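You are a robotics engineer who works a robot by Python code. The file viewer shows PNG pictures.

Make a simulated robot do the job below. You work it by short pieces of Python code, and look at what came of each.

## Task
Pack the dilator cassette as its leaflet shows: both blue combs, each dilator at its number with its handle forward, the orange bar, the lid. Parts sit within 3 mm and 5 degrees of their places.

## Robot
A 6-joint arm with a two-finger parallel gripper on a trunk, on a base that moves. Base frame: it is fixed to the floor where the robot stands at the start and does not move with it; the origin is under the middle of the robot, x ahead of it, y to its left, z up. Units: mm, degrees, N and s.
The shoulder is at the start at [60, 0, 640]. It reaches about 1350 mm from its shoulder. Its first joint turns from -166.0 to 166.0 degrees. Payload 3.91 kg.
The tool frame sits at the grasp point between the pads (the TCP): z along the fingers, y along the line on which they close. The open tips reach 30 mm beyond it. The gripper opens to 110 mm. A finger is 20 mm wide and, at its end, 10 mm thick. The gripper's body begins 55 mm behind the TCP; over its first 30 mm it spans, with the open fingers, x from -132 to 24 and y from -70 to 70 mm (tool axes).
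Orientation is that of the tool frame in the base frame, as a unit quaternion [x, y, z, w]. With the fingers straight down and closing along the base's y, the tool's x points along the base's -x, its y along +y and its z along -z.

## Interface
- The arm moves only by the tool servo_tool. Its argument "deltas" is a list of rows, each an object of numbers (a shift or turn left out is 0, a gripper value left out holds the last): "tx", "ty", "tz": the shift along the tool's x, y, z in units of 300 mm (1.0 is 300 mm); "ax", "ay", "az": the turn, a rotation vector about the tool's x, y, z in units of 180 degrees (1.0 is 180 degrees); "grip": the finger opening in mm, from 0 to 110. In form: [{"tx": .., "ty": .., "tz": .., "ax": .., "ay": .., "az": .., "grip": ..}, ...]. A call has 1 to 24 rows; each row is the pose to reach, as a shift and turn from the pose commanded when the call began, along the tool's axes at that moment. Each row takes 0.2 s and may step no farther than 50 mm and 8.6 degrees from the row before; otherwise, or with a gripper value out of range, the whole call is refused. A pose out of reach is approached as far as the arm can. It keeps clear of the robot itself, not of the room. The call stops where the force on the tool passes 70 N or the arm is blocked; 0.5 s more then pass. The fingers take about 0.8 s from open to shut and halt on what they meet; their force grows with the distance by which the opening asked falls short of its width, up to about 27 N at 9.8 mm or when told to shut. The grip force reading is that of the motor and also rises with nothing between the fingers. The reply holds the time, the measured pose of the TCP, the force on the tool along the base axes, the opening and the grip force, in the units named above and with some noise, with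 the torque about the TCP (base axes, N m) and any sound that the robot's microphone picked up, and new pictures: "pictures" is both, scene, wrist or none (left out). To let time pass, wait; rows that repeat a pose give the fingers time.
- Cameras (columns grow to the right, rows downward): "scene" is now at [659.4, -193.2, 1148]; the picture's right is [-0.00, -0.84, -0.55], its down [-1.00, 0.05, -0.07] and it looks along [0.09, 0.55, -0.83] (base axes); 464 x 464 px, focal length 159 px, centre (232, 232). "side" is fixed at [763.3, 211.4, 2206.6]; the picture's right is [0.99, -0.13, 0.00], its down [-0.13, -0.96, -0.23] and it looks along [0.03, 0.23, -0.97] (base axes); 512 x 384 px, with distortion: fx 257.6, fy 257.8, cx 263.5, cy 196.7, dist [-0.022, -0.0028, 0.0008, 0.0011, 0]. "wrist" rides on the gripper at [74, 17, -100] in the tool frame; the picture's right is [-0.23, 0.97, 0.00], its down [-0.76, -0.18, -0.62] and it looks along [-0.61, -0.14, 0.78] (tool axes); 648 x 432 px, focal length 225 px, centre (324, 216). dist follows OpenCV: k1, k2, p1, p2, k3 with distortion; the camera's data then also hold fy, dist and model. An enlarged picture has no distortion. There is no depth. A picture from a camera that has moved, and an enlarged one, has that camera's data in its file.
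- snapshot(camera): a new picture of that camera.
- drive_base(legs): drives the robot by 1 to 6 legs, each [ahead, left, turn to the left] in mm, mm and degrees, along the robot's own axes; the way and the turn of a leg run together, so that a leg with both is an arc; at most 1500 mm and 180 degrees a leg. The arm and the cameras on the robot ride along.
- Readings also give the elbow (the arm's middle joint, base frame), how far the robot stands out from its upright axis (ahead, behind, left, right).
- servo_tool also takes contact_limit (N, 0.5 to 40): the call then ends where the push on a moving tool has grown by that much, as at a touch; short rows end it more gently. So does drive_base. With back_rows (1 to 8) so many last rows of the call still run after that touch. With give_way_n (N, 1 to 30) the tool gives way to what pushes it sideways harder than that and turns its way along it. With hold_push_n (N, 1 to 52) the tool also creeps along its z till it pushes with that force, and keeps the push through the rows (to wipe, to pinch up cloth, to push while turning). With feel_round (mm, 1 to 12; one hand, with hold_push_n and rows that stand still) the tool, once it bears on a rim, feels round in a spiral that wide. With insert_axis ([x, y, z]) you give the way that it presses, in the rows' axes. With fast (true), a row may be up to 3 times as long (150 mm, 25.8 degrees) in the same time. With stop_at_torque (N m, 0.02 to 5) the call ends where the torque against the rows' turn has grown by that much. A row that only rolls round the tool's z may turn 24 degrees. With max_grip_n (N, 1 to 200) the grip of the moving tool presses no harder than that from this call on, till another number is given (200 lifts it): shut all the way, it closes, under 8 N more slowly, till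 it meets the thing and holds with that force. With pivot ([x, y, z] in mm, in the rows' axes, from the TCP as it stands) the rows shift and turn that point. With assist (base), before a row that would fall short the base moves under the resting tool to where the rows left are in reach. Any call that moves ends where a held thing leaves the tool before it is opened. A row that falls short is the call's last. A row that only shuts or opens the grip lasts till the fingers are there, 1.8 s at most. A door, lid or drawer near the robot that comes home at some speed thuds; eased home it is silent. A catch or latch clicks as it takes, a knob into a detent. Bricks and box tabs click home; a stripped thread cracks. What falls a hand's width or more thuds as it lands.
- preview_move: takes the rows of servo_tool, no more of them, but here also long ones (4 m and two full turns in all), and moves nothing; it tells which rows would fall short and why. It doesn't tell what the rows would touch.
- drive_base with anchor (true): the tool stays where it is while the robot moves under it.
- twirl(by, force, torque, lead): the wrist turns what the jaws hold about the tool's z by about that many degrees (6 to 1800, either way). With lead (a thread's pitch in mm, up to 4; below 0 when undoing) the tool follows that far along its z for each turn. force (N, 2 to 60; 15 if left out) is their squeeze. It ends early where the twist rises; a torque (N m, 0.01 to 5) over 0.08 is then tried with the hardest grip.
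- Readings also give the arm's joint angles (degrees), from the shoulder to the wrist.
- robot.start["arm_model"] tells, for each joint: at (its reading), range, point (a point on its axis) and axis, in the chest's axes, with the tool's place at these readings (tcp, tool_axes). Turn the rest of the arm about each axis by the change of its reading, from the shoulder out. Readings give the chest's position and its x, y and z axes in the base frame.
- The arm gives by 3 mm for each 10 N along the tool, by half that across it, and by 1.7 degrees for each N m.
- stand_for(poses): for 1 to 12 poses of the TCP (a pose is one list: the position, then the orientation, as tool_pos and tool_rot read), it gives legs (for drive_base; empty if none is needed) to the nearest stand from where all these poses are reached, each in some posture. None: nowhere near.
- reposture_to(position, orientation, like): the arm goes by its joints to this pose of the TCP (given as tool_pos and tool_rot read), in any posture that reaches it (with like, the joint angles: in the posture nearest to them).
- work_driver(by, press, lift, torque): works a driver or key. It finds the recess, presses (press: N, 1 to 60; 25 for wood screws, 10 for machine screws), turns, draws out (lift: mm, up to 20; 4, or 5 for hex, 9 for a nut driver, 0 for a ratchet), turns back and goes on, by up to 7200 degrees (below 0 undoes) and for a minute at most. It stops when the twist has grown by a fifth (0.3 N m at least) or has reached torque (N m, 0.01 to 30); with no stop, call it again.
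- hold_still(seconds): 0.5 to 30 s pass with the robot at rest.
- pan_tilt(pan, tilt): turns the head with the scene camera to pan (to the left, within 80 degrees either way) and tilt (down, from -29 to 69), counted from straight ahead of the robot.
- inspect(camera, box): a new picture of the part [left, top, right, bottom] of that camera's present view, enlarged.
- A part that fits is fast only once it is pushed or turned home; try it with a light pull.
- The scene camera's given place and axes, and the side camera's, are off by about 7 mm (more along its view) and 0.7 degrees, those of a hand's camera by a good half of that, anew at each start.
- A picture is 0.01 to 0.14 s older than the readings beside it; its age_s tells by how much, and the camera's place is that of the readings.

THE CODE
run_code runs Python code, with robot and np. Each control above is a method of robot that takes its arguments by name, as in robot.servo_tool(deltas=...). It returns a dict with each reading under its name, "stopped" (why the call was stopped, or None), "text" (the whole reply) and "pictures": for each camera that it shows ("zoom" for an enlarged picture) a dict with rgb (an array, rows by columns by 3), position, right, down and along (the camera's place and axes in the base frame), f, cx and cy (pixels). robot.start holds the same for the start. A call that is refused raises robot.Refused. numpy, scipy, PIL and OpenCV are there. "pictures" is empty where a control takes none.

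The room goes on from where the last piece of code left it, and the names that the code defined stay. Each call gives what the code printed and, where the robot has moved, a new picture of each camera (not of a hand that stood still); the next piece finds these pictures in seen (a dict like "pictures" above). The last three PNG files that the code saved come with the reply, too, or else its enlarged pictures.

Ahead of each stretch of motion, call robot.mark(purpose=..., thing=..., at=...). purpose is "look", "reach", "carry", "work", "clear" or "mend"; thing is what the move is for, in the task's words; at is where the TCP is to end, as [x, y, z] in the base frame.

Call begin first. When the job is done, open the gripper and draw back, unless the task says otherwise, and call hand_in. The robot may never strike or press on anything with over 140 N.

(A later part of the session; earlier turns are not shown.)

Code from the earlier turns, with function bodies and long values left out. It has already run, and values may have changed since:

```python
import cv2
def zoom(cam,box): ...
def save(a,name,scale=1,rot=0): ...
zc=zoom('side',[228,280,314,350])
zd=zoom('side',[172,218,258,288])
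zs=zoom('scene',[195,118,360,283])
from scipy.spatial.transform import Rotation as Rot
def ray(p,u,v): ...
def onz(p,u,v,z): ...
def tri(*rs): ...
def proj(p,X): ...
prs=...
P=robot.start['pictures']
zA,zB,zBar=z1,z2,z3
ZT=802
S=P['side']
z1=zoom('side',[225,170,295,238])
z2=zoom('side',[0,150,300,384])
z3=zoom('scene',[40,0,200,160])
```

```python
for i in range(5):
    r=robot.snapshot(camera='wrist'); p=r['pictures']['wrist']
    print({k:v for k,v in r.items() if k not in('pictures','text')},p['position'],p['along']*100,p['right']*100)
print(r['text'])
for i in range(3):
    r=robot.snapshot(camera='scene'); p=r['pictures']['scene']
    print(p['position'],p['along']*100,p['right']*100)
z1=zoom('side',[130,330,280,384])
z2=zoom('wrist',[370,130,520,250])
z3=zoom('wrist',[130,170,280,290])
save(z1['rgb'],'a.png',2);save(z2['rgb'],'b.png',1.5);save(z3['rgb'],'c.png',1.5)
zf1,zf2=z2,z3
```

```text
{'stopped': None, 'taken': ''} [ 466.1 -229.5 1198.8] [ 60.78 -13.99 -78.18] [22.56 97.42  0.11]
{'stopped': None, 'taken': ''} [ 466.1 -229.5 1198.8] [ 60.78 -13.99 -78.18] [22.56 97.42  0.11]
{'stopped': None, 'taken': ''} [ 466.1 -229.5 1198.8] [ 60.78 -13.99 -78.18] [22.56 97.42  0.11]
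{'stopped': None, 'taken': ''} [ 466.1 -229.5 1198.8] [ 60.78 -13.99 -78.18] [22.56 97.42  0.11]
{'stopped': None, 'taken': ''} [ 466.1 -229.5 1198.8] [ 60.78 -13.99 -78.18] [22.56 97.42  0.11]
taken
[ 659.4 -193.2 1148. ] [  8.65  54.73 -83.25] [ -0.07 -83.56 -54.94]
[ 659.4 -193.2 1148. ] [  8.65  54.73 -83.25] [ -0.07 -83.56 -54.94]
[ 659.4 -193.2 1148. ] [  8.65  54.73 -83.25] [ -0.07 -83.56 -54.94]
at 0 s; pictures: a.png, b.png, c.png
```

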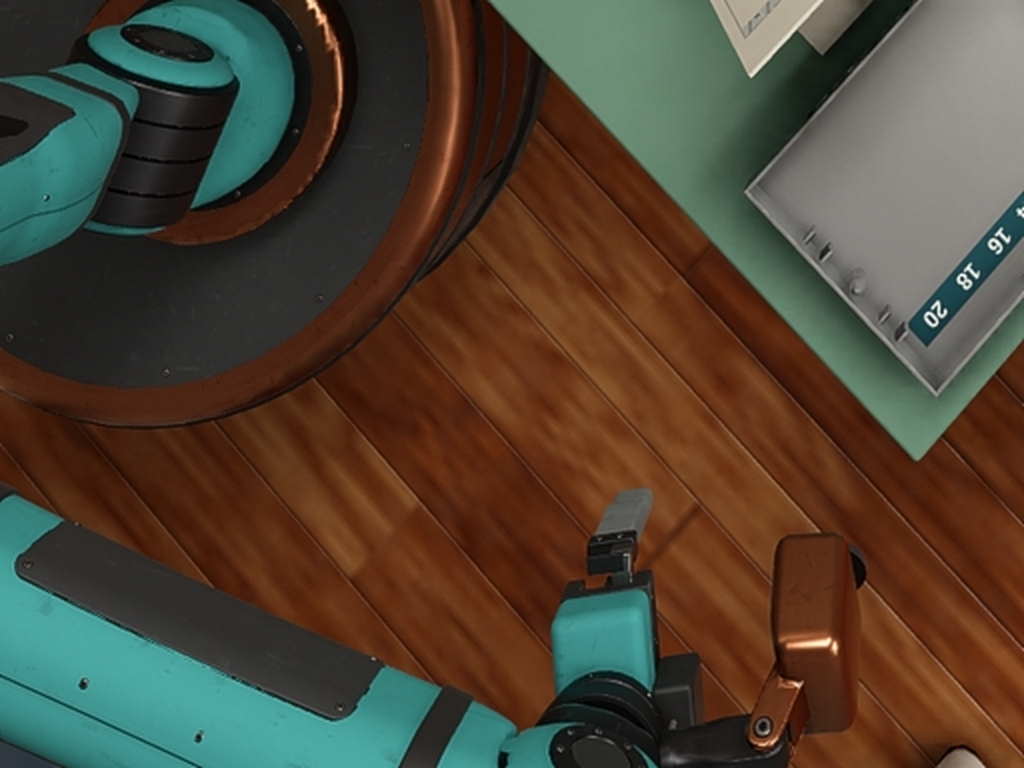

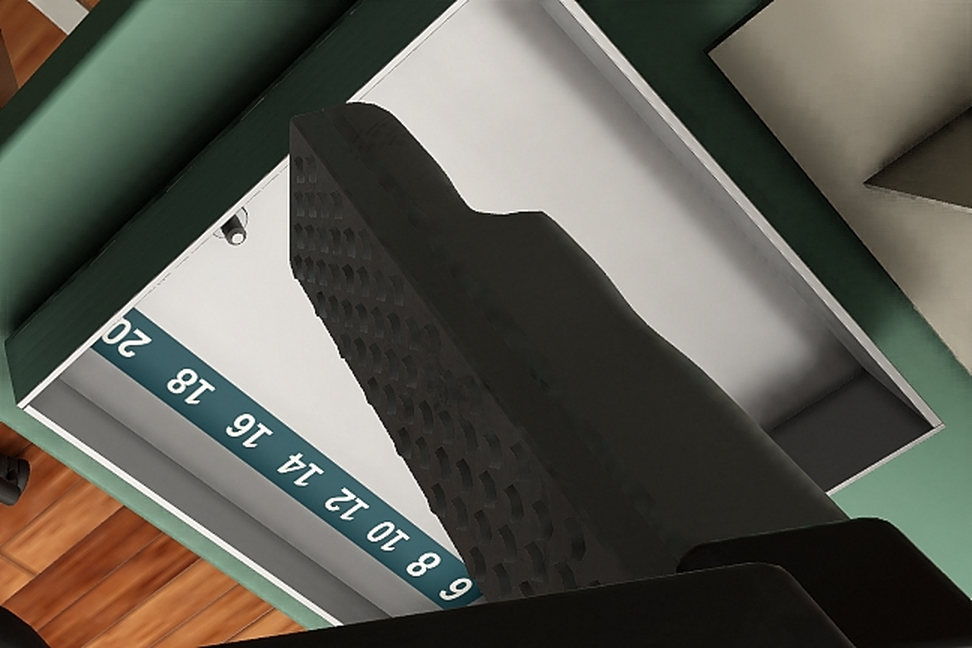

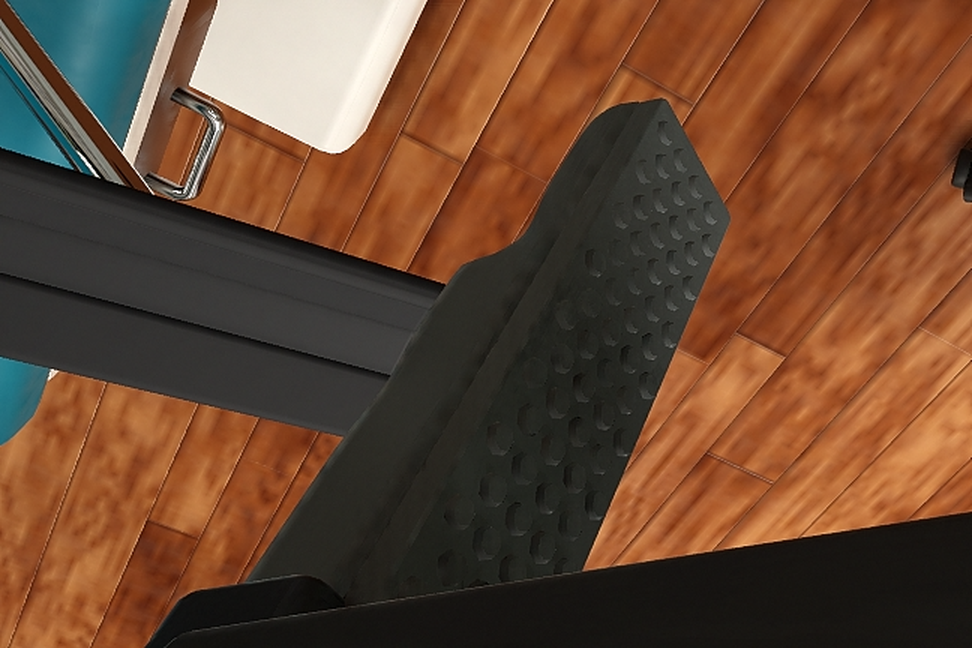

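```python
import time, pickle
def mosaic(cam,box,s=5):
    base=robot.snapshot(camera=cam)['pictures'][cam]
    H,W=base['rgb'].shape[:2]
    l,t,r_,b=[float(x) for x in box]
    l=max(l,0);t=max(t,0);r_=min(r_,W);b=min(b,H)
    tw,th=W/s,H/s
    nx=int(np.ceil((r_-l)/(tw-4)));ny=int(np.ceil((b-t)/(th-4)))
    f=base['f']*s
    out=np.zeros((int((b-t)*s),int((r_-l)*s),3),np.float32);wt=np.zeros(out.shape[:2],np.float32)
    cx=(base['cx']-l)*s; cy=(base['cy']-t)*s
    for i in range(nx):
        for j in range(ny):
            mx=l+(i+.5)*(r_-l)/nx; my=t+(j+.5)*(b-t)/ny
            mx=min(max(mx,tw/2),W-tw/2);my=min(max(my,th/2),H-th/2)
            z=zoom(cam,[max(0,mx-tw/2),max(0,my-th/2),min(W,mx+tw/2),min(H,my+th/2)])
            k=f/z['f']
            # pixel index i covers [i,i+1): centre coordinate i+0.5
            M=np.array([[k,0,cx-k*z['cx']+0.5*k-0.5],[0,k,cy-k*z['cy']+0.5*k-0.5]])
            h,w=z['rgb'].shape[:2]
            ww=np.minimum.outer(np.minimum(np.arange(h),np.arange(h)[::-1]),np.minimum(np.arange(w),np.arange(w)[::-1])).astype(np.float32).clip(0,40)+1e-3
            a=cv2.warpAffine(z['rgb'].astype(np.float32),M,out.shape[1::-1],flags=cv2.INTER_CUBIC,borderMode=cv2.BORDER_REPLICATE)
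            w2=cv2.warpAffine(ww,M,out.shape[1::-1])
            out+=a*w2[...,None];wt+=w2
    out=(out/np.maximum(wt,1e-6)[...,None]).clip(0,255).astype(np.uint8)
    return dict(rgb=out,position=base['position'],right=base['right'],down=base['down'],along=base['along'],f=f,cx=cx,cy=cy,cam=cam)
t0=time.time()
M0s=mosaic('scene',[195,118,360,283],6)
print(time.time()-t0)
save(M0s['rgb'],'a.png')
# finger shape from the wrist camera
T0=np.array(robot.start['tool_pos'])
def onplane(p,u,v,n,c):
    o,d=ray(p,u,v); n=np.array(n,float); return o+d*(c-n@o)/(n@d)
for (u,v) in [(291,118),(291,265),(598,585),(483,598)]:
    print('in+',onplane(zf1,u/1.5,v/1.5,[0,1,0],T0[1]+55)-T0)
for (u,v) in [(665,99),(731,218),(583,570)]:
    print('in-',onplane(zf2,u/1.5,v/1.5,[0,1,0],T0[1]-55)-T0)
for (u,v) in [(291,118),(375,105),(435,162),(472,210),(541,211),(650,325),(830,492)]:
    print('side+',onplane(zf1,u/1.5,v/1.5,[1,0,0],T0[0]-10)-T0)
```

```text
5.932401180267334
in+ [ -9.65  55.   -30.58]
in+ [  9.53  55.   -30.36]
in+ [-5.92 55.   41.01]
in+ [10.67 55.   26.03]
in- [-12.29 -55.   -24.66]
in- [  6.35 -55.   -24.86]
in- [  6.38 -55.    30.24]
side+ [-10.    54.79 -29.87]
side+ [-10.    63.53 -28.74]
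side+ [-10.    64.28 -13.66]
side+ [-10.    63.79  -3.35]
side+ [-10.    68.89  -0.86]
side+ [-10.    68.64  18.73]
side+ [-10.    69.44  39.69]
at 0 s; pictures: a.png
```

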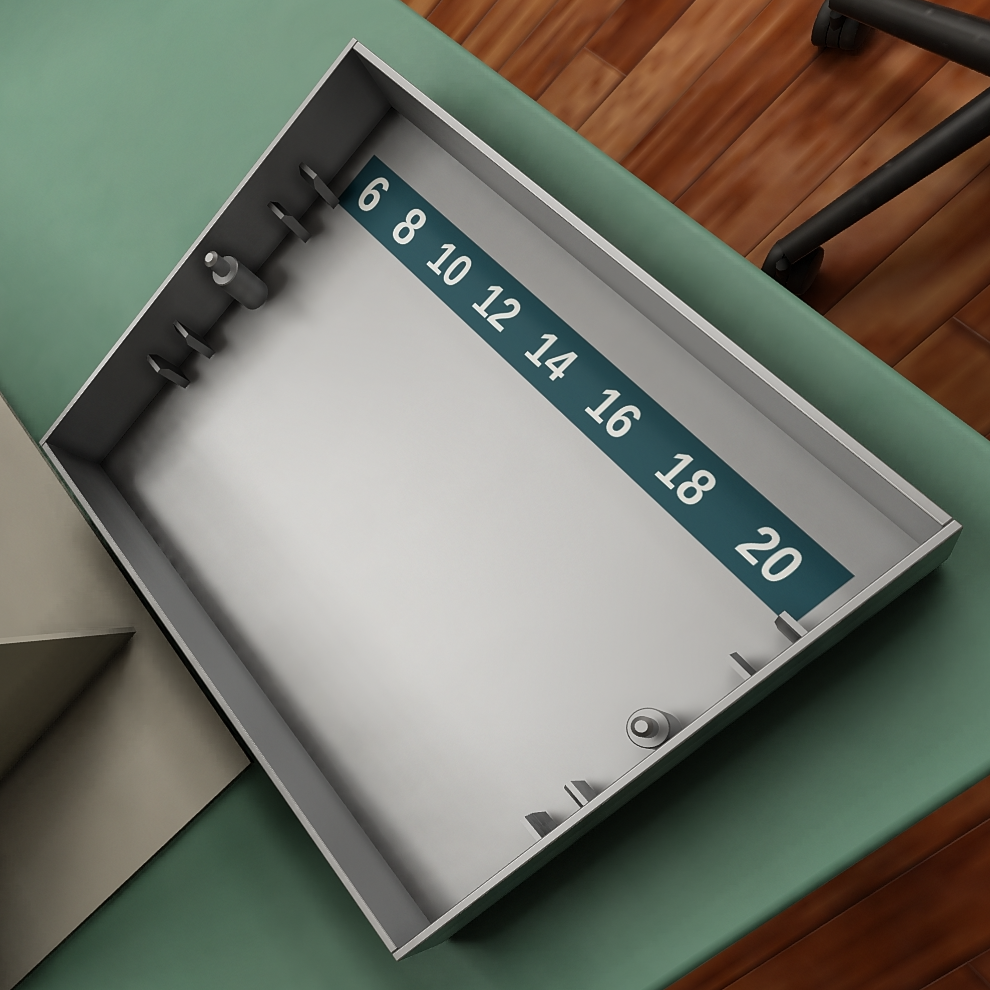

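```python
M0side=mosaic('side',[165,60,450,365],6)
M0w=mosaic('wrist',[320,20,648,260],4)
M0s_full=mosaic('scene',[60,0,410,380],3)
LOG=[]
def log(r):
    global last
    last=r; LOG.append({k:v for k,v in r.items() if k!='pictures'}); return r
log(robot.start)
robot.mark(purpose='look',thing='blue combs',at=[541,-246,1097])
r=log(robot.pan_tilt(pan=-15,tilt=30))
print(r['text'])
for c in('scene','wrist'):
    p=robot.snapshot(camera=c)['pictures'][c]
    print(c,{k:(v*100 if k in('right','down','along') else v) for k,v in p.items() if k!='rgb'})
```

```text
time: 1.6
tool_pos: [541.3, -246.1, 1097.3]
tool_rot: [0.0, 1.0, 0.001, -0.001]
wrist_force: [0.0, 0.6, 0.4]
torque: [0.01, -0.02, 0.01]
opening: 110.1
grasp_force: 0.0
joint angles: [27.1, -5.2, 0.0, 92.7, 0.0, 92.5, -27.1]
elbow: [52.5, 1.1, 1235.9]
robot x, y, heading: [0.1, 0.8, -0.1]
stands out: [651.0, 305.0, 305.0, 316.0]
chest position: [61.7, -0.2, 639.1]
chest axes: [[1.0, 0.0, -0.0024], [0.0, 1.0, 0.0007], [0.0024, -0.0007, 1.0]]
head pan, tilt: [-15.0, 29.9]
scene {'position': array([ 598.7, -270.7, 1133.4]), 'right': array([  0.05, -96.65,  25.67]), 'down': array([-86.57,  12.81,  48.4 ]), 'along': array([-50.06, -22.25, -83.66]), 'f': 158.6, 'cx': 232.0, 'cy': 232.0, 'age_s': 0.037}
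wrist {'position': array([ 466.3, -229.4, 1198.6]), 'right': array([22.57, 97.42,  0.16]), 'down': array([ 76.21, -17.76,  62.27]), 'along': array([ 60.7 , -13.93, -78.25]), 'f': 225.2, 'cx': 324.0, 'cy': 216.0, 'age_s': 0.018}
at 2 s; pictures: scene, wrist, side, 080_zoom.png, 081_zoom.png, 082_zoom.png
```

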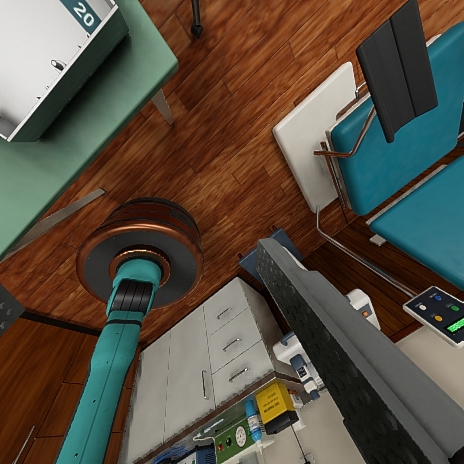

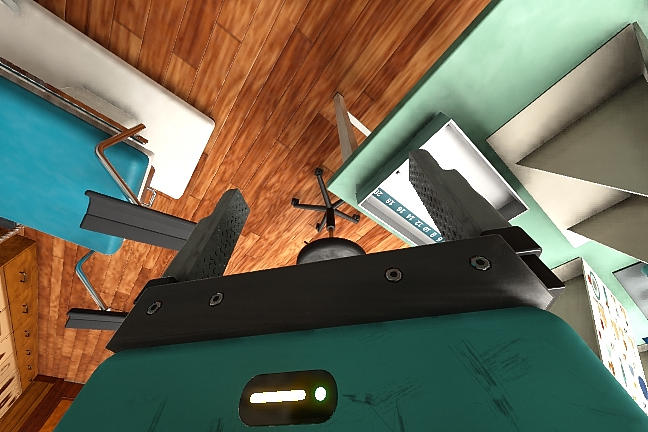

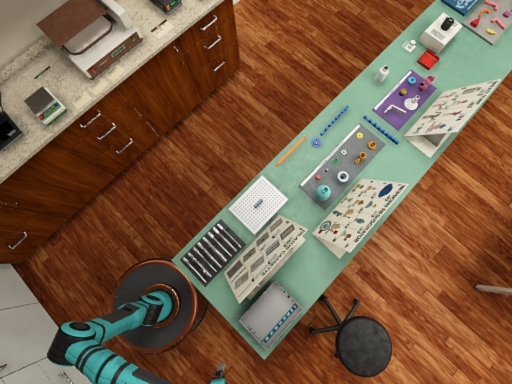

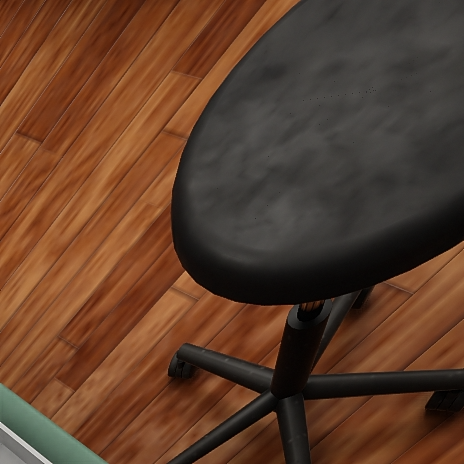

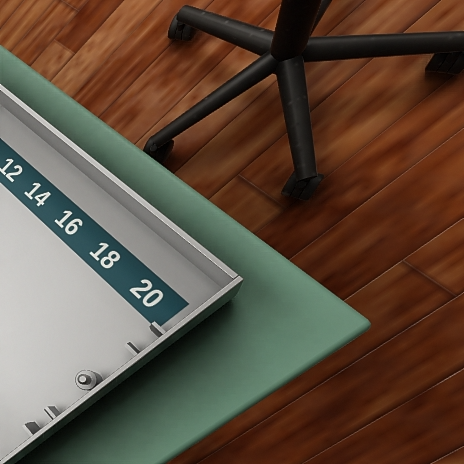

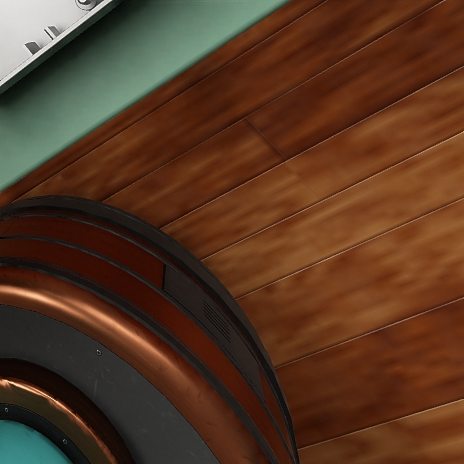

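```python
TH=np.radians(38.6)
U=np.array([np.cos(TH),np.sin(TH),0]);V=np.array([-np.sin(TH),np.cos(TH),0]);Z=np.array([0,0,1.])
RT=np.stack([U,V,Z],1)
def uv(X): return np.asarray(X)@RT
def xy(u,v,z): return RT@np.array([u,v,z],float)
s,w=seen['scene'],seen['wrist']
for n,a,b in [('base corner',(272,129),(215,122)),('rest corner',(390,143),(85,190)),('blue corner',(330,133),(150,157)),('handle',(314,153),(144,126))]:
    X,e=tri(ray(s,*a),ray(w,*b)); print(n,uv(X),e[0])
for n,a in [('leg1',(103,190)),('leg2',(170,123)),('cab',(238,278)),('cab2',(142,350)),('base',(272,129)),('base2',(315,213)),('bin',(240,258)),('bin2',(275,230))]:
    print(n,uv(onz(s,*a,0)))
M1s=mosaic('scene',[0,0,190,190],4)
z1=zoom('side',[190,340,270,384]);save(z1['rgb'],'a.png',2)
z2=zoom('scene',[0,100,330,430]);save(z2['rgb'],'b.png',2)
```

```text
base corner [   13.83 -1037.95    83.29] 0.5781003751571475
rest corner [  -6.81 -959.82  807.06] 1.3613785027895193
blue corner [   -9.45 -1008.98   564.31] 0.9980081593243405
handle [ -78.56 -981.49  480.53] 1.7851365405572732
leg1 [413.06 -21.53   0.  ]
leg2 [ 402.19 -590.58    0.  ]
cab [-899.4   -97.18    0.  ]
cab2 [-852.3  1315.96    0.  ]
base [   -8.33 -1073.34     0.  ]
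base2 [ -854.77 -1082.6      0.  ]
bin [-703.34 -272.51    0.  ]
bin2 [-706.53 -694.33    0.  ]
at 2 s; pictures: a.png, b.png
```

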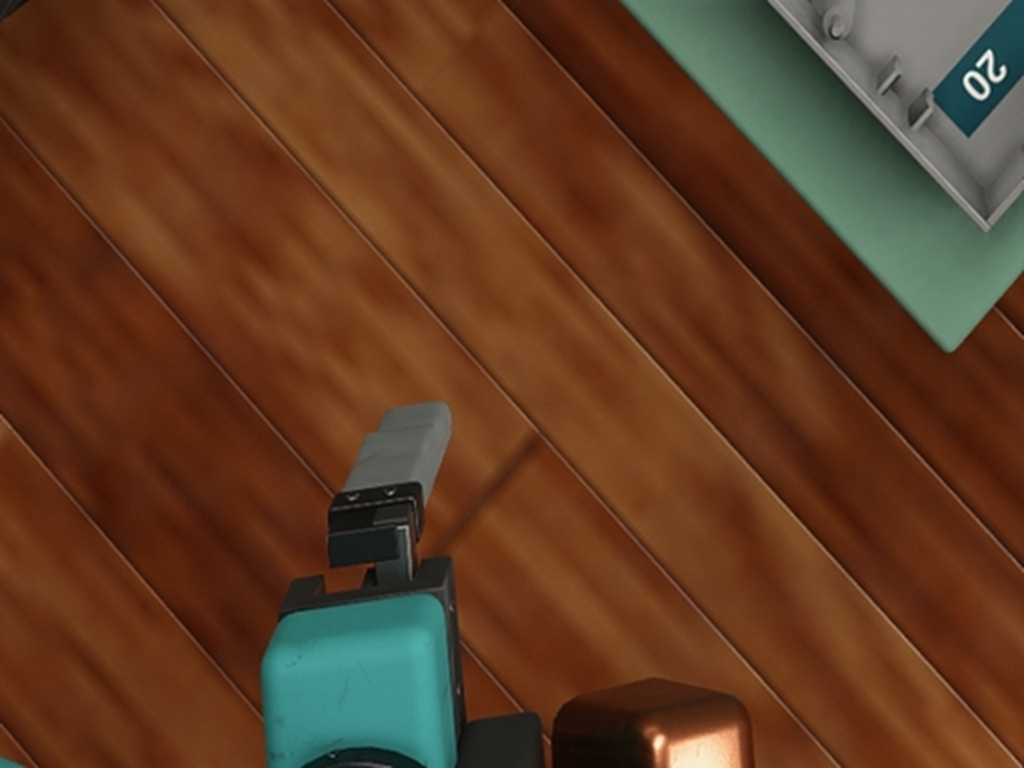

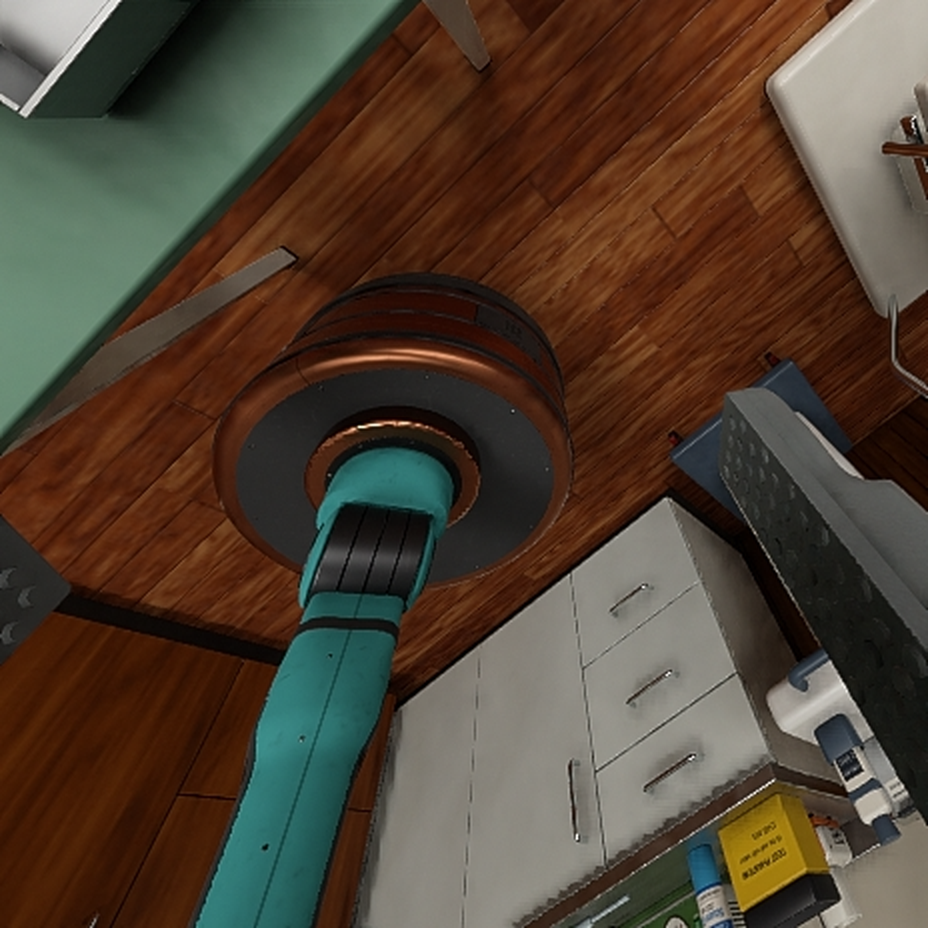

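```python
robot.mark(purpose='look',thing='blue combs',at=[541,-246,1097])
r=log(robot.pan_tilt(pan=0,tilt=10))
print(r['text'])
VIEWS={}
def grab(name,sbox=[0,0,464,464],wbox=[0,0,648,300],ss=4,ws=3):
    d={'r':{k:v for k,v in last.items() if k!='pictures'}}
    if sbox is not None: d['scene']=mosaic('scene',sbox,ss)
    if wbox is not None: d['wrist']=mosaic('wrist',wbox,ws)
    VIEWS[name]=d; return d
def camT(p):
    R=np.stack([p['right'],p['down'],p['along']],1); u_,_,v_=np.linalg.svd(R)
    T=np.eye(4);T[:3,:3]=u_@v_;T[:3,3]=p['position'];return T
def toolT(r):
    T=np.eye(4);T[:3,:3]=Rot.from_quat(r['tool_rot']).as_matrix();T[:3,3]=r['tool_pos'];return T
inv=np.linalg.inv
g=grab('start')
for c in('scene','wrist'): print(c,(inv(toolT(r))@camT(g[c]))[:3]*[100,100,100,1])
save(g['scene']['rgb'],'a.png',0.5)
```

```text
time: 2.8
tool_pos: [541.3, -246.1, 1097.3]
tool_rot: [0.0, 1.0, 0.001, -0.001]
wrist_force: [0.5, 0.6, -0.1]
torque: [-0.01, -0.03, -0.01]
opening: 110.1
grasp_force: 0.0
joint angles: [27.1, -5.2, 0.0, 92.7, 0.0, 92.5, -27.1]
elbow: [52.5, 1.1, 1235.9]
robot x, y, heading: [0.1, 0.8, -0.1]
stands out: [662.0, 305.0, 305.0, 316.0]
chest position: [61.7, -0.2, 639.1]
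chest axes: [[1.0, 0.0, -0.0024], [0.0, 1.0, 0.0007], [0.0024, -0.0007, 1.0]]
head pan, tilt: [0.0, 10.1]
scene [[  -0.     98.46   17.48  -92.14]
 [-100.      0.02   -0.1     0.56]
 [  -0.1   -17.48   98.46  -29.48]]
wrist [[ -22.56  -76.08  -60.85   75.2 ]
 [  97.42  -17.62  -14.09   16.9 ]
 [  -0.    -62.46   78.1  -101.12]]
at 3 s; pictures: scene, wrist, side, a.png
```

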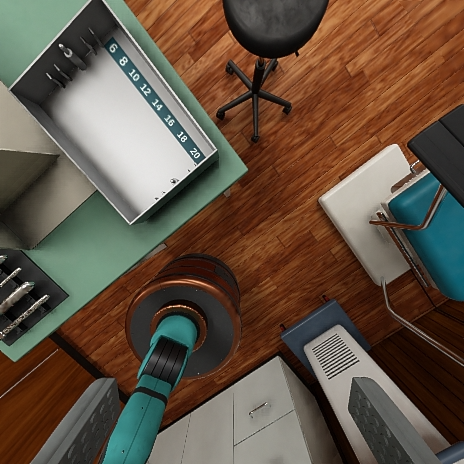

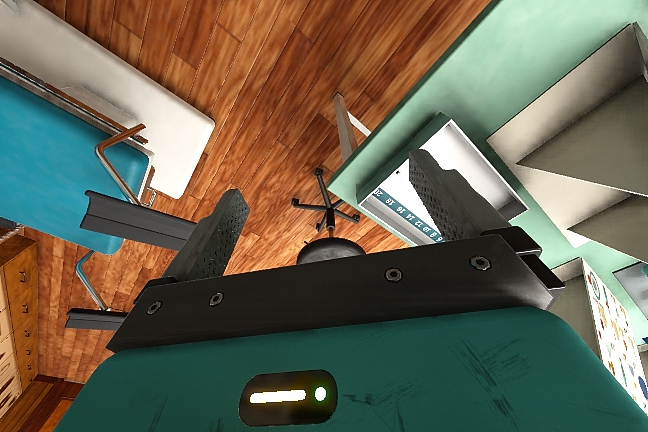

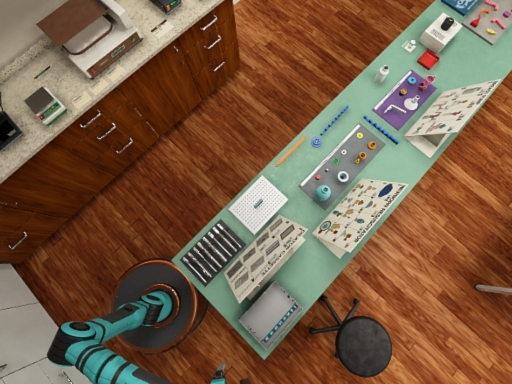

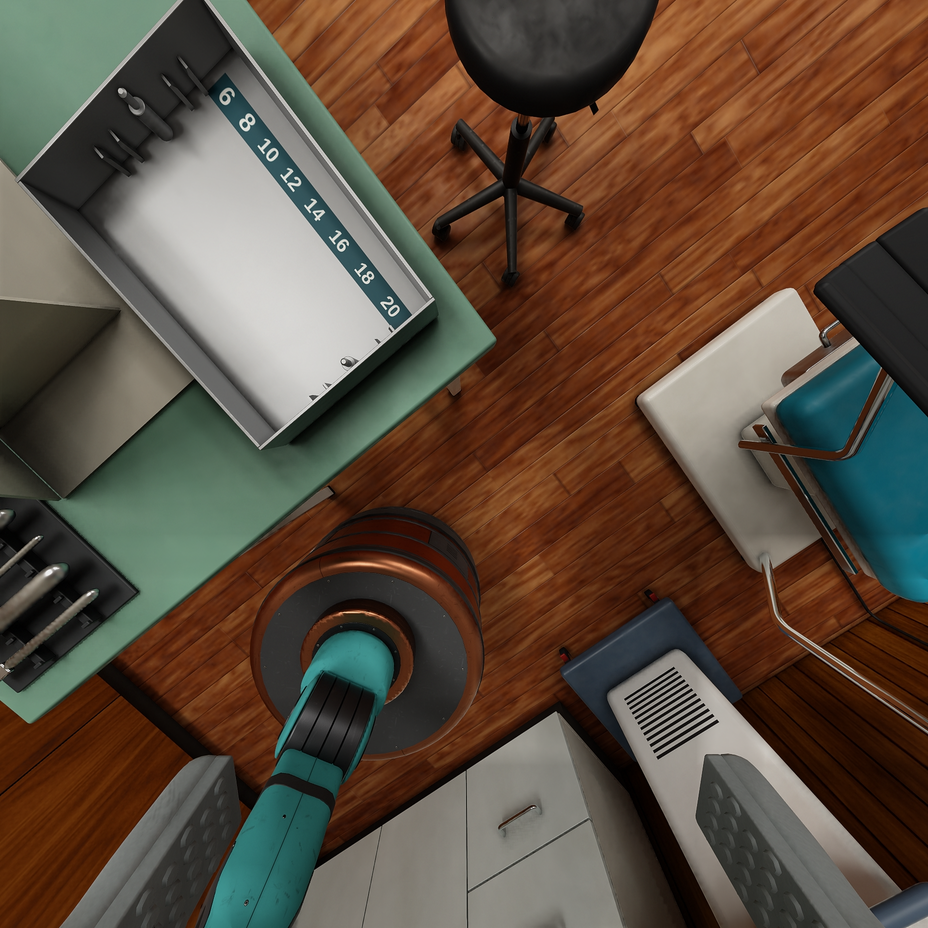

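```python
def basepose():
    x,y,h=last['robot x, y, heading']; return np.array([x,y,0.]),np.radians(h)
def drive(pts,**kw):
    p,h=basepose(); Rb=Rot.from_euler('z',h).as_matrix(); legs=[]
    for (u,v) in pts:
        q=xy(u,v,0); d=Rb.T@(q-p); legs.append([float(d[0]),float(d[1]),0.]); p=q
    r=log(robot.drive_base(legs=legs,**kw)); return r
def tcp_after(u,v):
    p,h=basepose(); return [float(a) for a in np.array(last['tool_pos'])+xy(u,v,0)-p]
robot.mark(purpose='reach',thing='blue comb',at=tcp_after(800,400))
r=drive([(170,400)])
print(r['text'],uv(basepose()[0]),uv(r['tool_pos']))
g=grab('corner')
for c in('scene','wrist'): print(c,(inv(toolT(r))@camT(g[c]))[:3]*[100,100,100,1])
save(g['scene']['rgb'],'a.png',0.5)
```

```text
time: 5.6
tool_pos: [422.1, 180.0, 1097.4]
tool_rot: [-0.002, 1.0, 0.001, -0.001]
wrist_force: [-0.4, 0.5, 0.5]
torque: [-0.02, 0.0, -0.05]
opening: 110.1
grasp_force: 0.1
joint angles: [27.1, -5.1, 0.0, 92.6, 0.0, 92.5, -27.1]
elbow: [-68.1, 427.2, 1234.8]
robot x, y, heading: [-119.2, 425.1, 0.2]
stands out: [662.0, 305.0, 305.0, 316.0]
chest position: [-59.9, 424.3, 639.0]
chest axes: [[1.0, 0.003, -0.0025], [-0.003, 1.0, 0.001], [0.0025, -0.001, 1.0]]
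head pan, tilt: [0.0, 10.0] [172.05 406.59   0.  ] [ 442.18 -122.67 1097.4 ]
scene [[   0.1    98.46   17.5   -91.14]
 [-100.      0.11   -0.05   -0.31]
 [  -0.07  -17.5    98.46  -29.28]]
wrist [[ -22.82  -76.2   -60.6    76.53]
 [  97.36  -17.85  -14.23   17.41]
 [   0.03  -62.25   78.26 -100.41]]
at 6 s; pictures: scene, wrist, side, a.png
```

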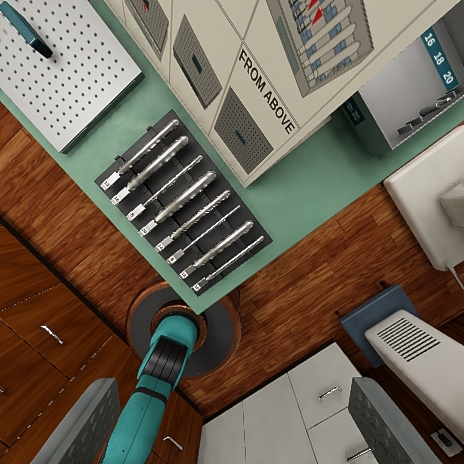

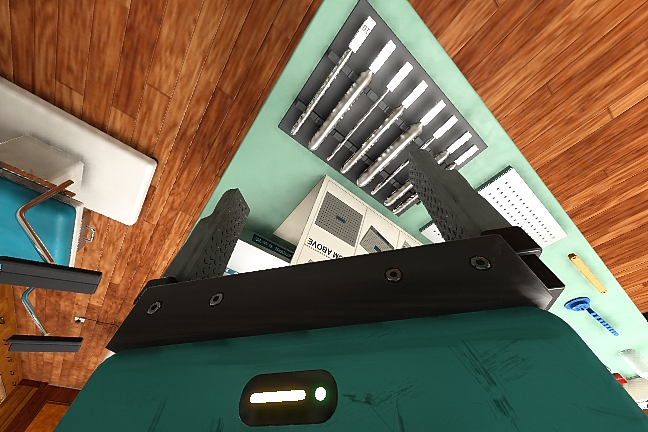

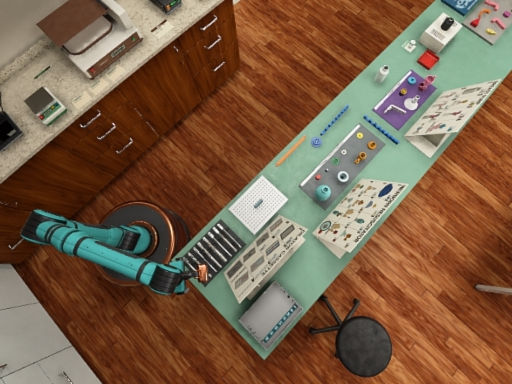

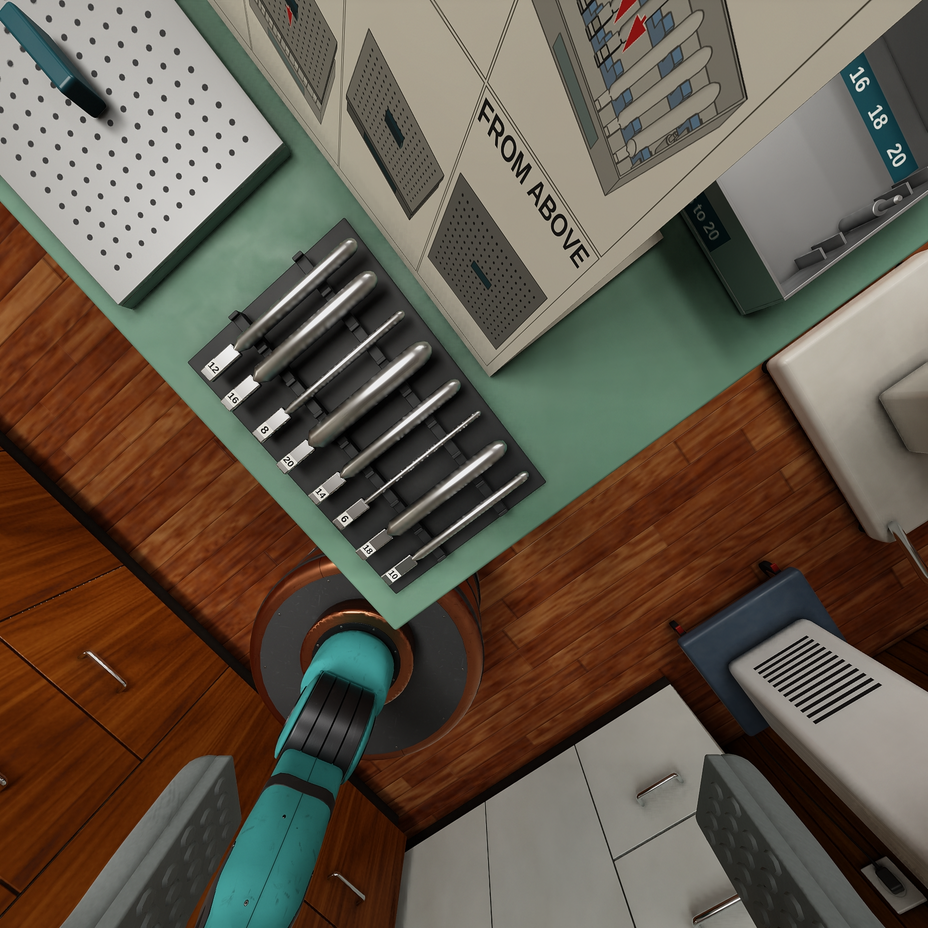

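```python
r=drive([(820,400)])
print(r['text'],uv(basepose()[0]),uv(r['tool_pos']))
g=grab('aisle1',wbox=[0,0,648,432])
for c in('scene','wrist'): print(c,(inv(toolT(r))@camT(g[c]))[:3]*[100,100,100,1])
save(g['scene']['rgb'],'a.png',0.5)
```

```text
time: 9.2
tool_pos: [929.8, 575.0, 1099.1]
tool_rot: [-0.004, 1.0, 0.002, -0.001]
wrist_force: [0.3, 1.3, -0.2]
torque: [0.03, 0.01, 0.02]
opening: 110.1
grasp_force: 0.2
joint angles: [27.2, -5.2, 0.0, 92.6, 0.0, 92.6, -27.1]
elbow: [441.0, 817.9, 1236.4]
robot x, y, heading: [390.3, 815.4, 0.8]
stands out: [661.0, 305.0, 305.0, 316.0]
chest position: [448.7, 815.1, 639.3]
chest axes: [[1.0, 0.0095, -0.0022], [-0.0095, 1.0, 0.0009], [0.0022, -0.0008, 1.0]]
head pan, tilt: [0.0, 10.0] [813.74 393.75   0.  ] [1085.39 -130.71 1099.1 ]
scene [[  -0.13   98.47   17.42  -92.65]
 [-100.     -0.07   -0.31    0.07]
 [  -0.29  -17.42   98.47  -28.28]]
wrist [[ -22.54  -76.13  -60.8    74.57]
 [  97.43  -17.41  -14.32   16.8 ]
 [   0.32  -62.46   78.09 -100.09]]
at 9 s; pictures: scene, wrist, side, a.png
```

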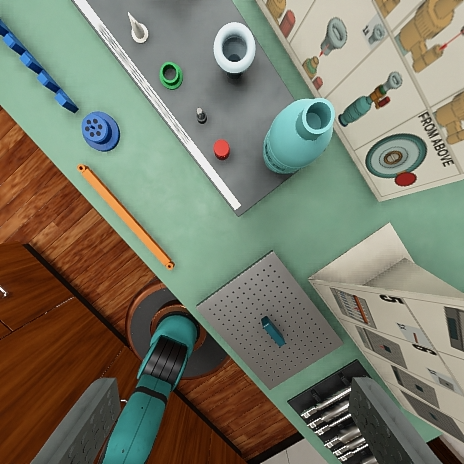

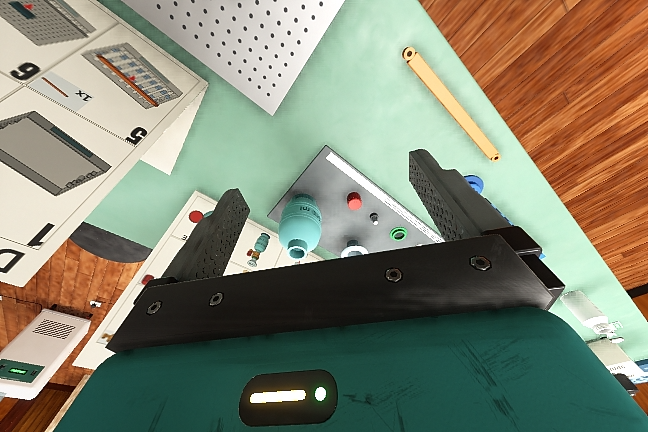

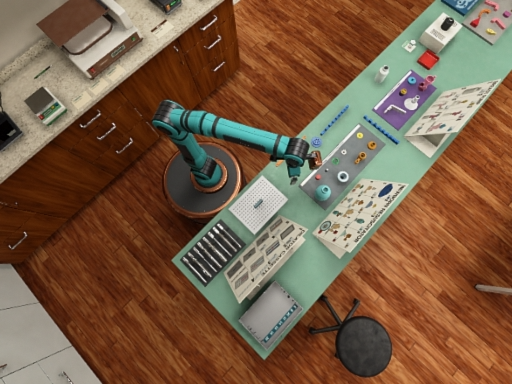

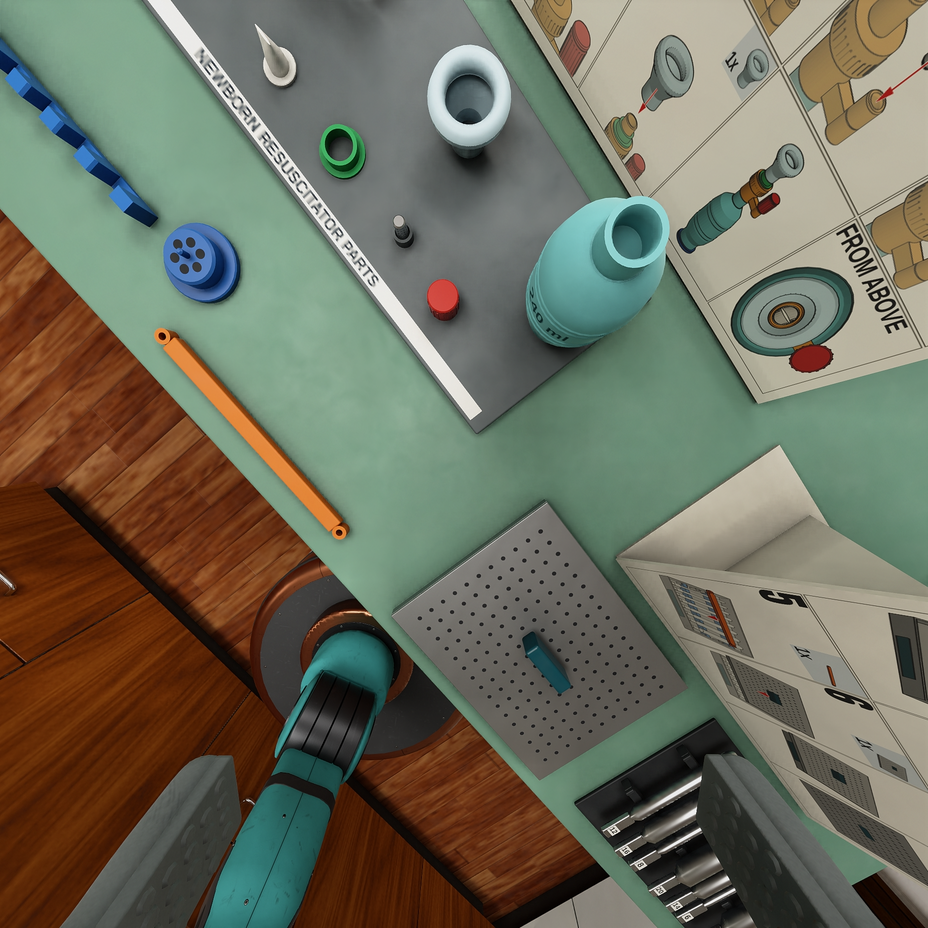

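```python
z1=zoom('wrist',[80,35,195,112]);save(z1['rgb'],'a.png',1.5,180)
z2=zoom('wrist',[385,30,450,75]);z3=zoom('scene',[60,150,110,200]);z4=zoom('scene',[140,235,190,285])
def hcat(*ims,h=None):
    h=h or max(i.shape[0] for i in ims)
    return np.concatenate([cv2.resize(np.asarray(i),(int(i.shape[1]*h/i.shape[0]),h),interpolation=cv2.INTER_CUBIC) for i in ims],1)
save(hcat(z2['rgb'],z3['rgb'],z4['rgb']),'b.png')
save(hcat(VIEWS['corner']['wrist']['rgb'][720:900,1660:1880],VIEWS['corner']['scene']['rgb'][0:420,1040:1540],h=640),'c.png')
```

```text
at 9 s; pictures: a.png, b.png, c.png
```

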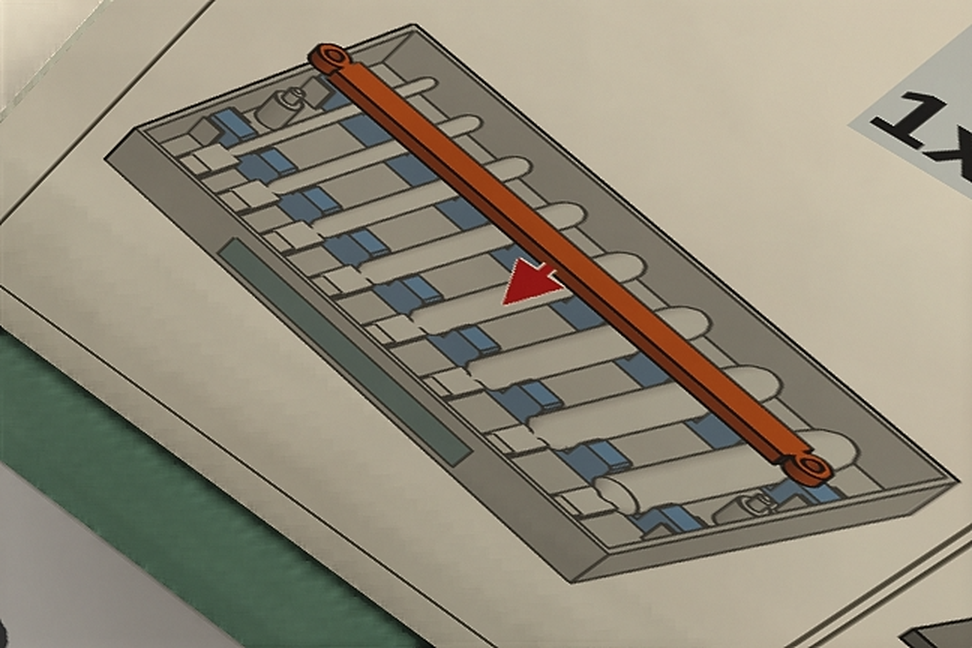

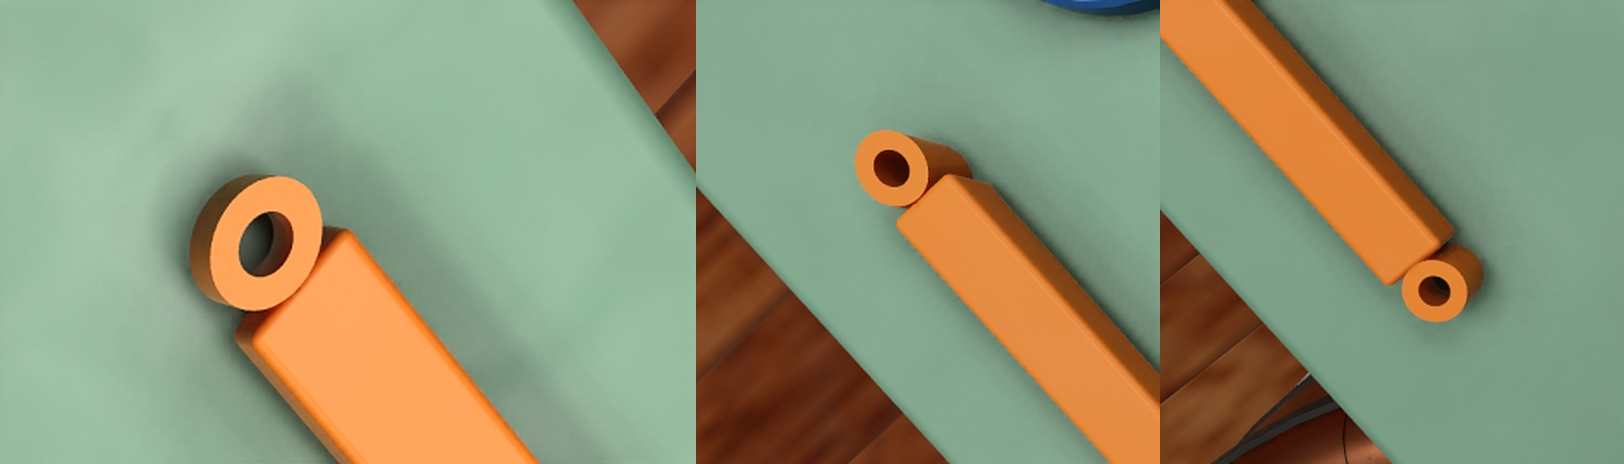

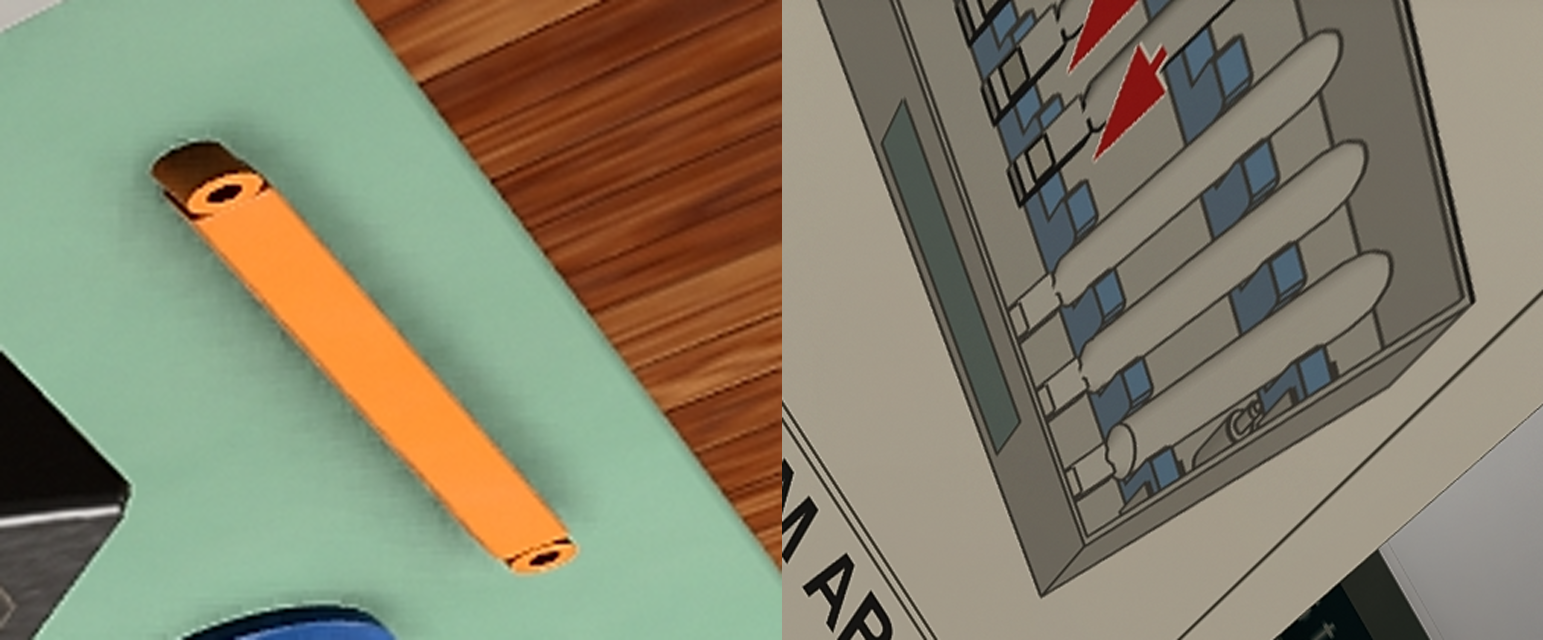

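```python
from scipy.spatial.transform import Slerp
from scipy.interpolate import splprep,splev
def poseT(u,v,z,psi,tilt=(0,0)):
    a=np.radians(psi)+TH
    x=np.array([np.cos(a),np.sin(a),0]);zz=np.array([0,0,-1.]);y=np.cross(zz,x)
    T=np.eye(4);T[:3,:3]=np.stack([x,y,zz],1)@Rot.from_rotvec(np.radians([tilt[0],tilt[1],0])).as_matrix();T[:3,3]=xy(u,v,z);return T
def desc(T):
    x=uv(T[:3,0]);zz=uv(T[:3,2])
    return np.r_[uv(T[:3,3]),np.degrees(np.arctan2(x[1],x[0]))%360,np.degrees(zz[:2])]
def rowof(T0,T,grip=None):
    D=inv(T0)@T; rv=np.degrees(Rot.from_matrix(D[:3,:3]).as_rotvec())/180
    d=dict(tx=D[0,3]/300,ty=D[1,3]/300,tz=D[2,3]/300,ax=rv[0],ay=rv[1],az=rv[2])
    d={k:float(v) for k,v in d.items()}
    if grip is not None: d['grip']=float(grip)
    return d
def plan(Ts,vmax=46,amax=16,blend=60,vend=0,wmax=8.0):
    """Ts: poses, first is the present one; corners are rounded; gives poses for rows."""
    P=[T[:3,3] for T in Ts]; R0=Ts[0][:3,:3]
    rv=[np.zeros(3)]+[np.degrees(Rot.from_matrix(R0.T@T[:3,:3]).as_rotvec()) for T in Ts[1:]]
    Q=[np.r_[p,r] for p,r in zip(P,rv)]; pts=[Q[0]]
    for i in range(1,len(Q)-1):
        l0=np.linalg.norm(P[i]-P[i-1]);l1=np.linalg.norm(P[i+1]-P[i])
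        b=blend[i-1] if np.ndim(blend) else blend
        a=Q[i]+(Q[i-1]-Q[i])*min(b/l0,0.5 if i>1 else 0.8);c=Q[i]+(Q[i+1]-Q[i])*min(b/l1,0.5 if i<len(Q)-2 else 0.8)
        for t in np.linspace(0,1,12): pts.append((1-t)**2*a+2*t*(1-t)*Q[i]+t*t*c)
    pts.append(Q[-1]); pts=np.array(pts); d=np.diff(pts,axis=0)
    ds=np.maximum(np.linalg.norm(d[:,:3],axis=1),np.linalg.norm(d[:,3:],axis=1)*vmax/wmax)+1e-9
    s=np.r_[0,np.cumsum(ds)];L=s[-1]
    n=1
    while True:
        k=np.arange(n); v=np.minimum(np.minimum((k+.6)*amax,(n-k-.4)*amax+vend),vmax)
        if v.sum()>=L: break
        n+=1
    ss=np.cumsum(v)*L/v.sum(); out=[]
    for x in ss:
        q=np.array([np.interp(x,s,pts[:,j]) for j in range(6)])
        T=np.eye(4);T[:3,3]=q[:3];T[:3,:3]=R0@Rot.from_rotvec(np.radians(q[3:])).as_matrix();out.append(T)
    return out
GRIP=110.
def run(poses,grip=None,gspan=(0,1),**kw):
    global CMD,GRIP
    n=len(poses);g0=GRIP;i=0
    while i<n:
        m=min(24,n-i)
        gs=[None if grip is None else (grip if (j+1)/n>=gspan[0] else None) for j in range(i,i+m)]
        r=log(robot.servo_tool(deltas=[rowof(CMD,T,g) for T,g in zip(poses[i:i+m],gs)],**kw))
        if r['stopped']:
            print('STOPPED',r['stopped']); CMD=CMD.copy(); CMD[:3,3]=r['tool_pos']; break
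        CMD=poses[i+m-1]; LOG[-1]['cmd']=CMD.copy(); i+=m
    if grip is not None: GRIP=grip
    return r
def go(*Ts,grip=None,gspan=(0,1),vmax=46,amax=16,blend=60,**kw):
    return run(plan([CMD]+list(Ts),vmax,amax,blend),grip,gspan,**kw)
def show(r=None):
    r=r or last
    print('t',r['time'],'meas',desc(toolT(r)),'cmd',desc(CMD),'F',uv(r['wrist_force']),'M',uv(r['torque']),'open',r['opening'],r['grasp_force'],'J',r['joint angles'],r['stopped'] or '',[l for l in r['text'].split('\n') if 'sound' in l or 'heard' in l] or '')
d=desc(toolT(last)); CMD=poseT(*d[:4])
sc=VIEWS['aisle1']['scene']
print(uv(tri(ray(sc,123*2,196*2),ray(zA,316/2,580/2))[0]))
tgt=poseT(1603,-63,935,180)
ps=plan([CMD,tgt]);print(len(ps))
print(robot.preview_move(deltas=[rowof(CMD,T) for T in ps]+[rowof(CMD,poseT(1603,-63,838,180))])['text'])
robot.mark(purpose='reach',thing='blue comb',at=list(xy(1603,-63,842)))
r=run(ps,grip=40,gspan=(0.4,1));show()
g=grab('hoverA',wbox=[0,0,648,330])
for c in('scene','wrist'): print(c,(inv(toolT(r))@camT(g[c]))[:3]*[100,100,100,1])
save(g['scene']['rgb'],'a.png',0.5)
```

```text
[1493.62  -62.77  805.68]
15
every row is in reach
t 13.6 meas [1603.27  -62.37  935.7   180.05   -0.11    0.04] cmd [1603.  -63.  935.  180.    0.    0.] F [ 1.14 -0.65  0.3 ] M [ 0.02 -0.02 -0.05] open 39.8 0.0 J [-8.6, 25.9, 0.0, 69.8, -0.1, 84.1, -29.5]  
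scene [[  -0.03   98.48   17.35  -92.46]
 [-100.     -0.     -0.18   -0.21]
 [  -0.17  -17.35   98.48  -28.47]]
wrist [[ -22.68  -76.08  -60.81   73.58]
 [  97.39  -17.59  -14.32   18.29]
 [   0.2   -62.47   78.08 -100.65]]
at 14 s; pictures: scene, wrist, side, a.png
```

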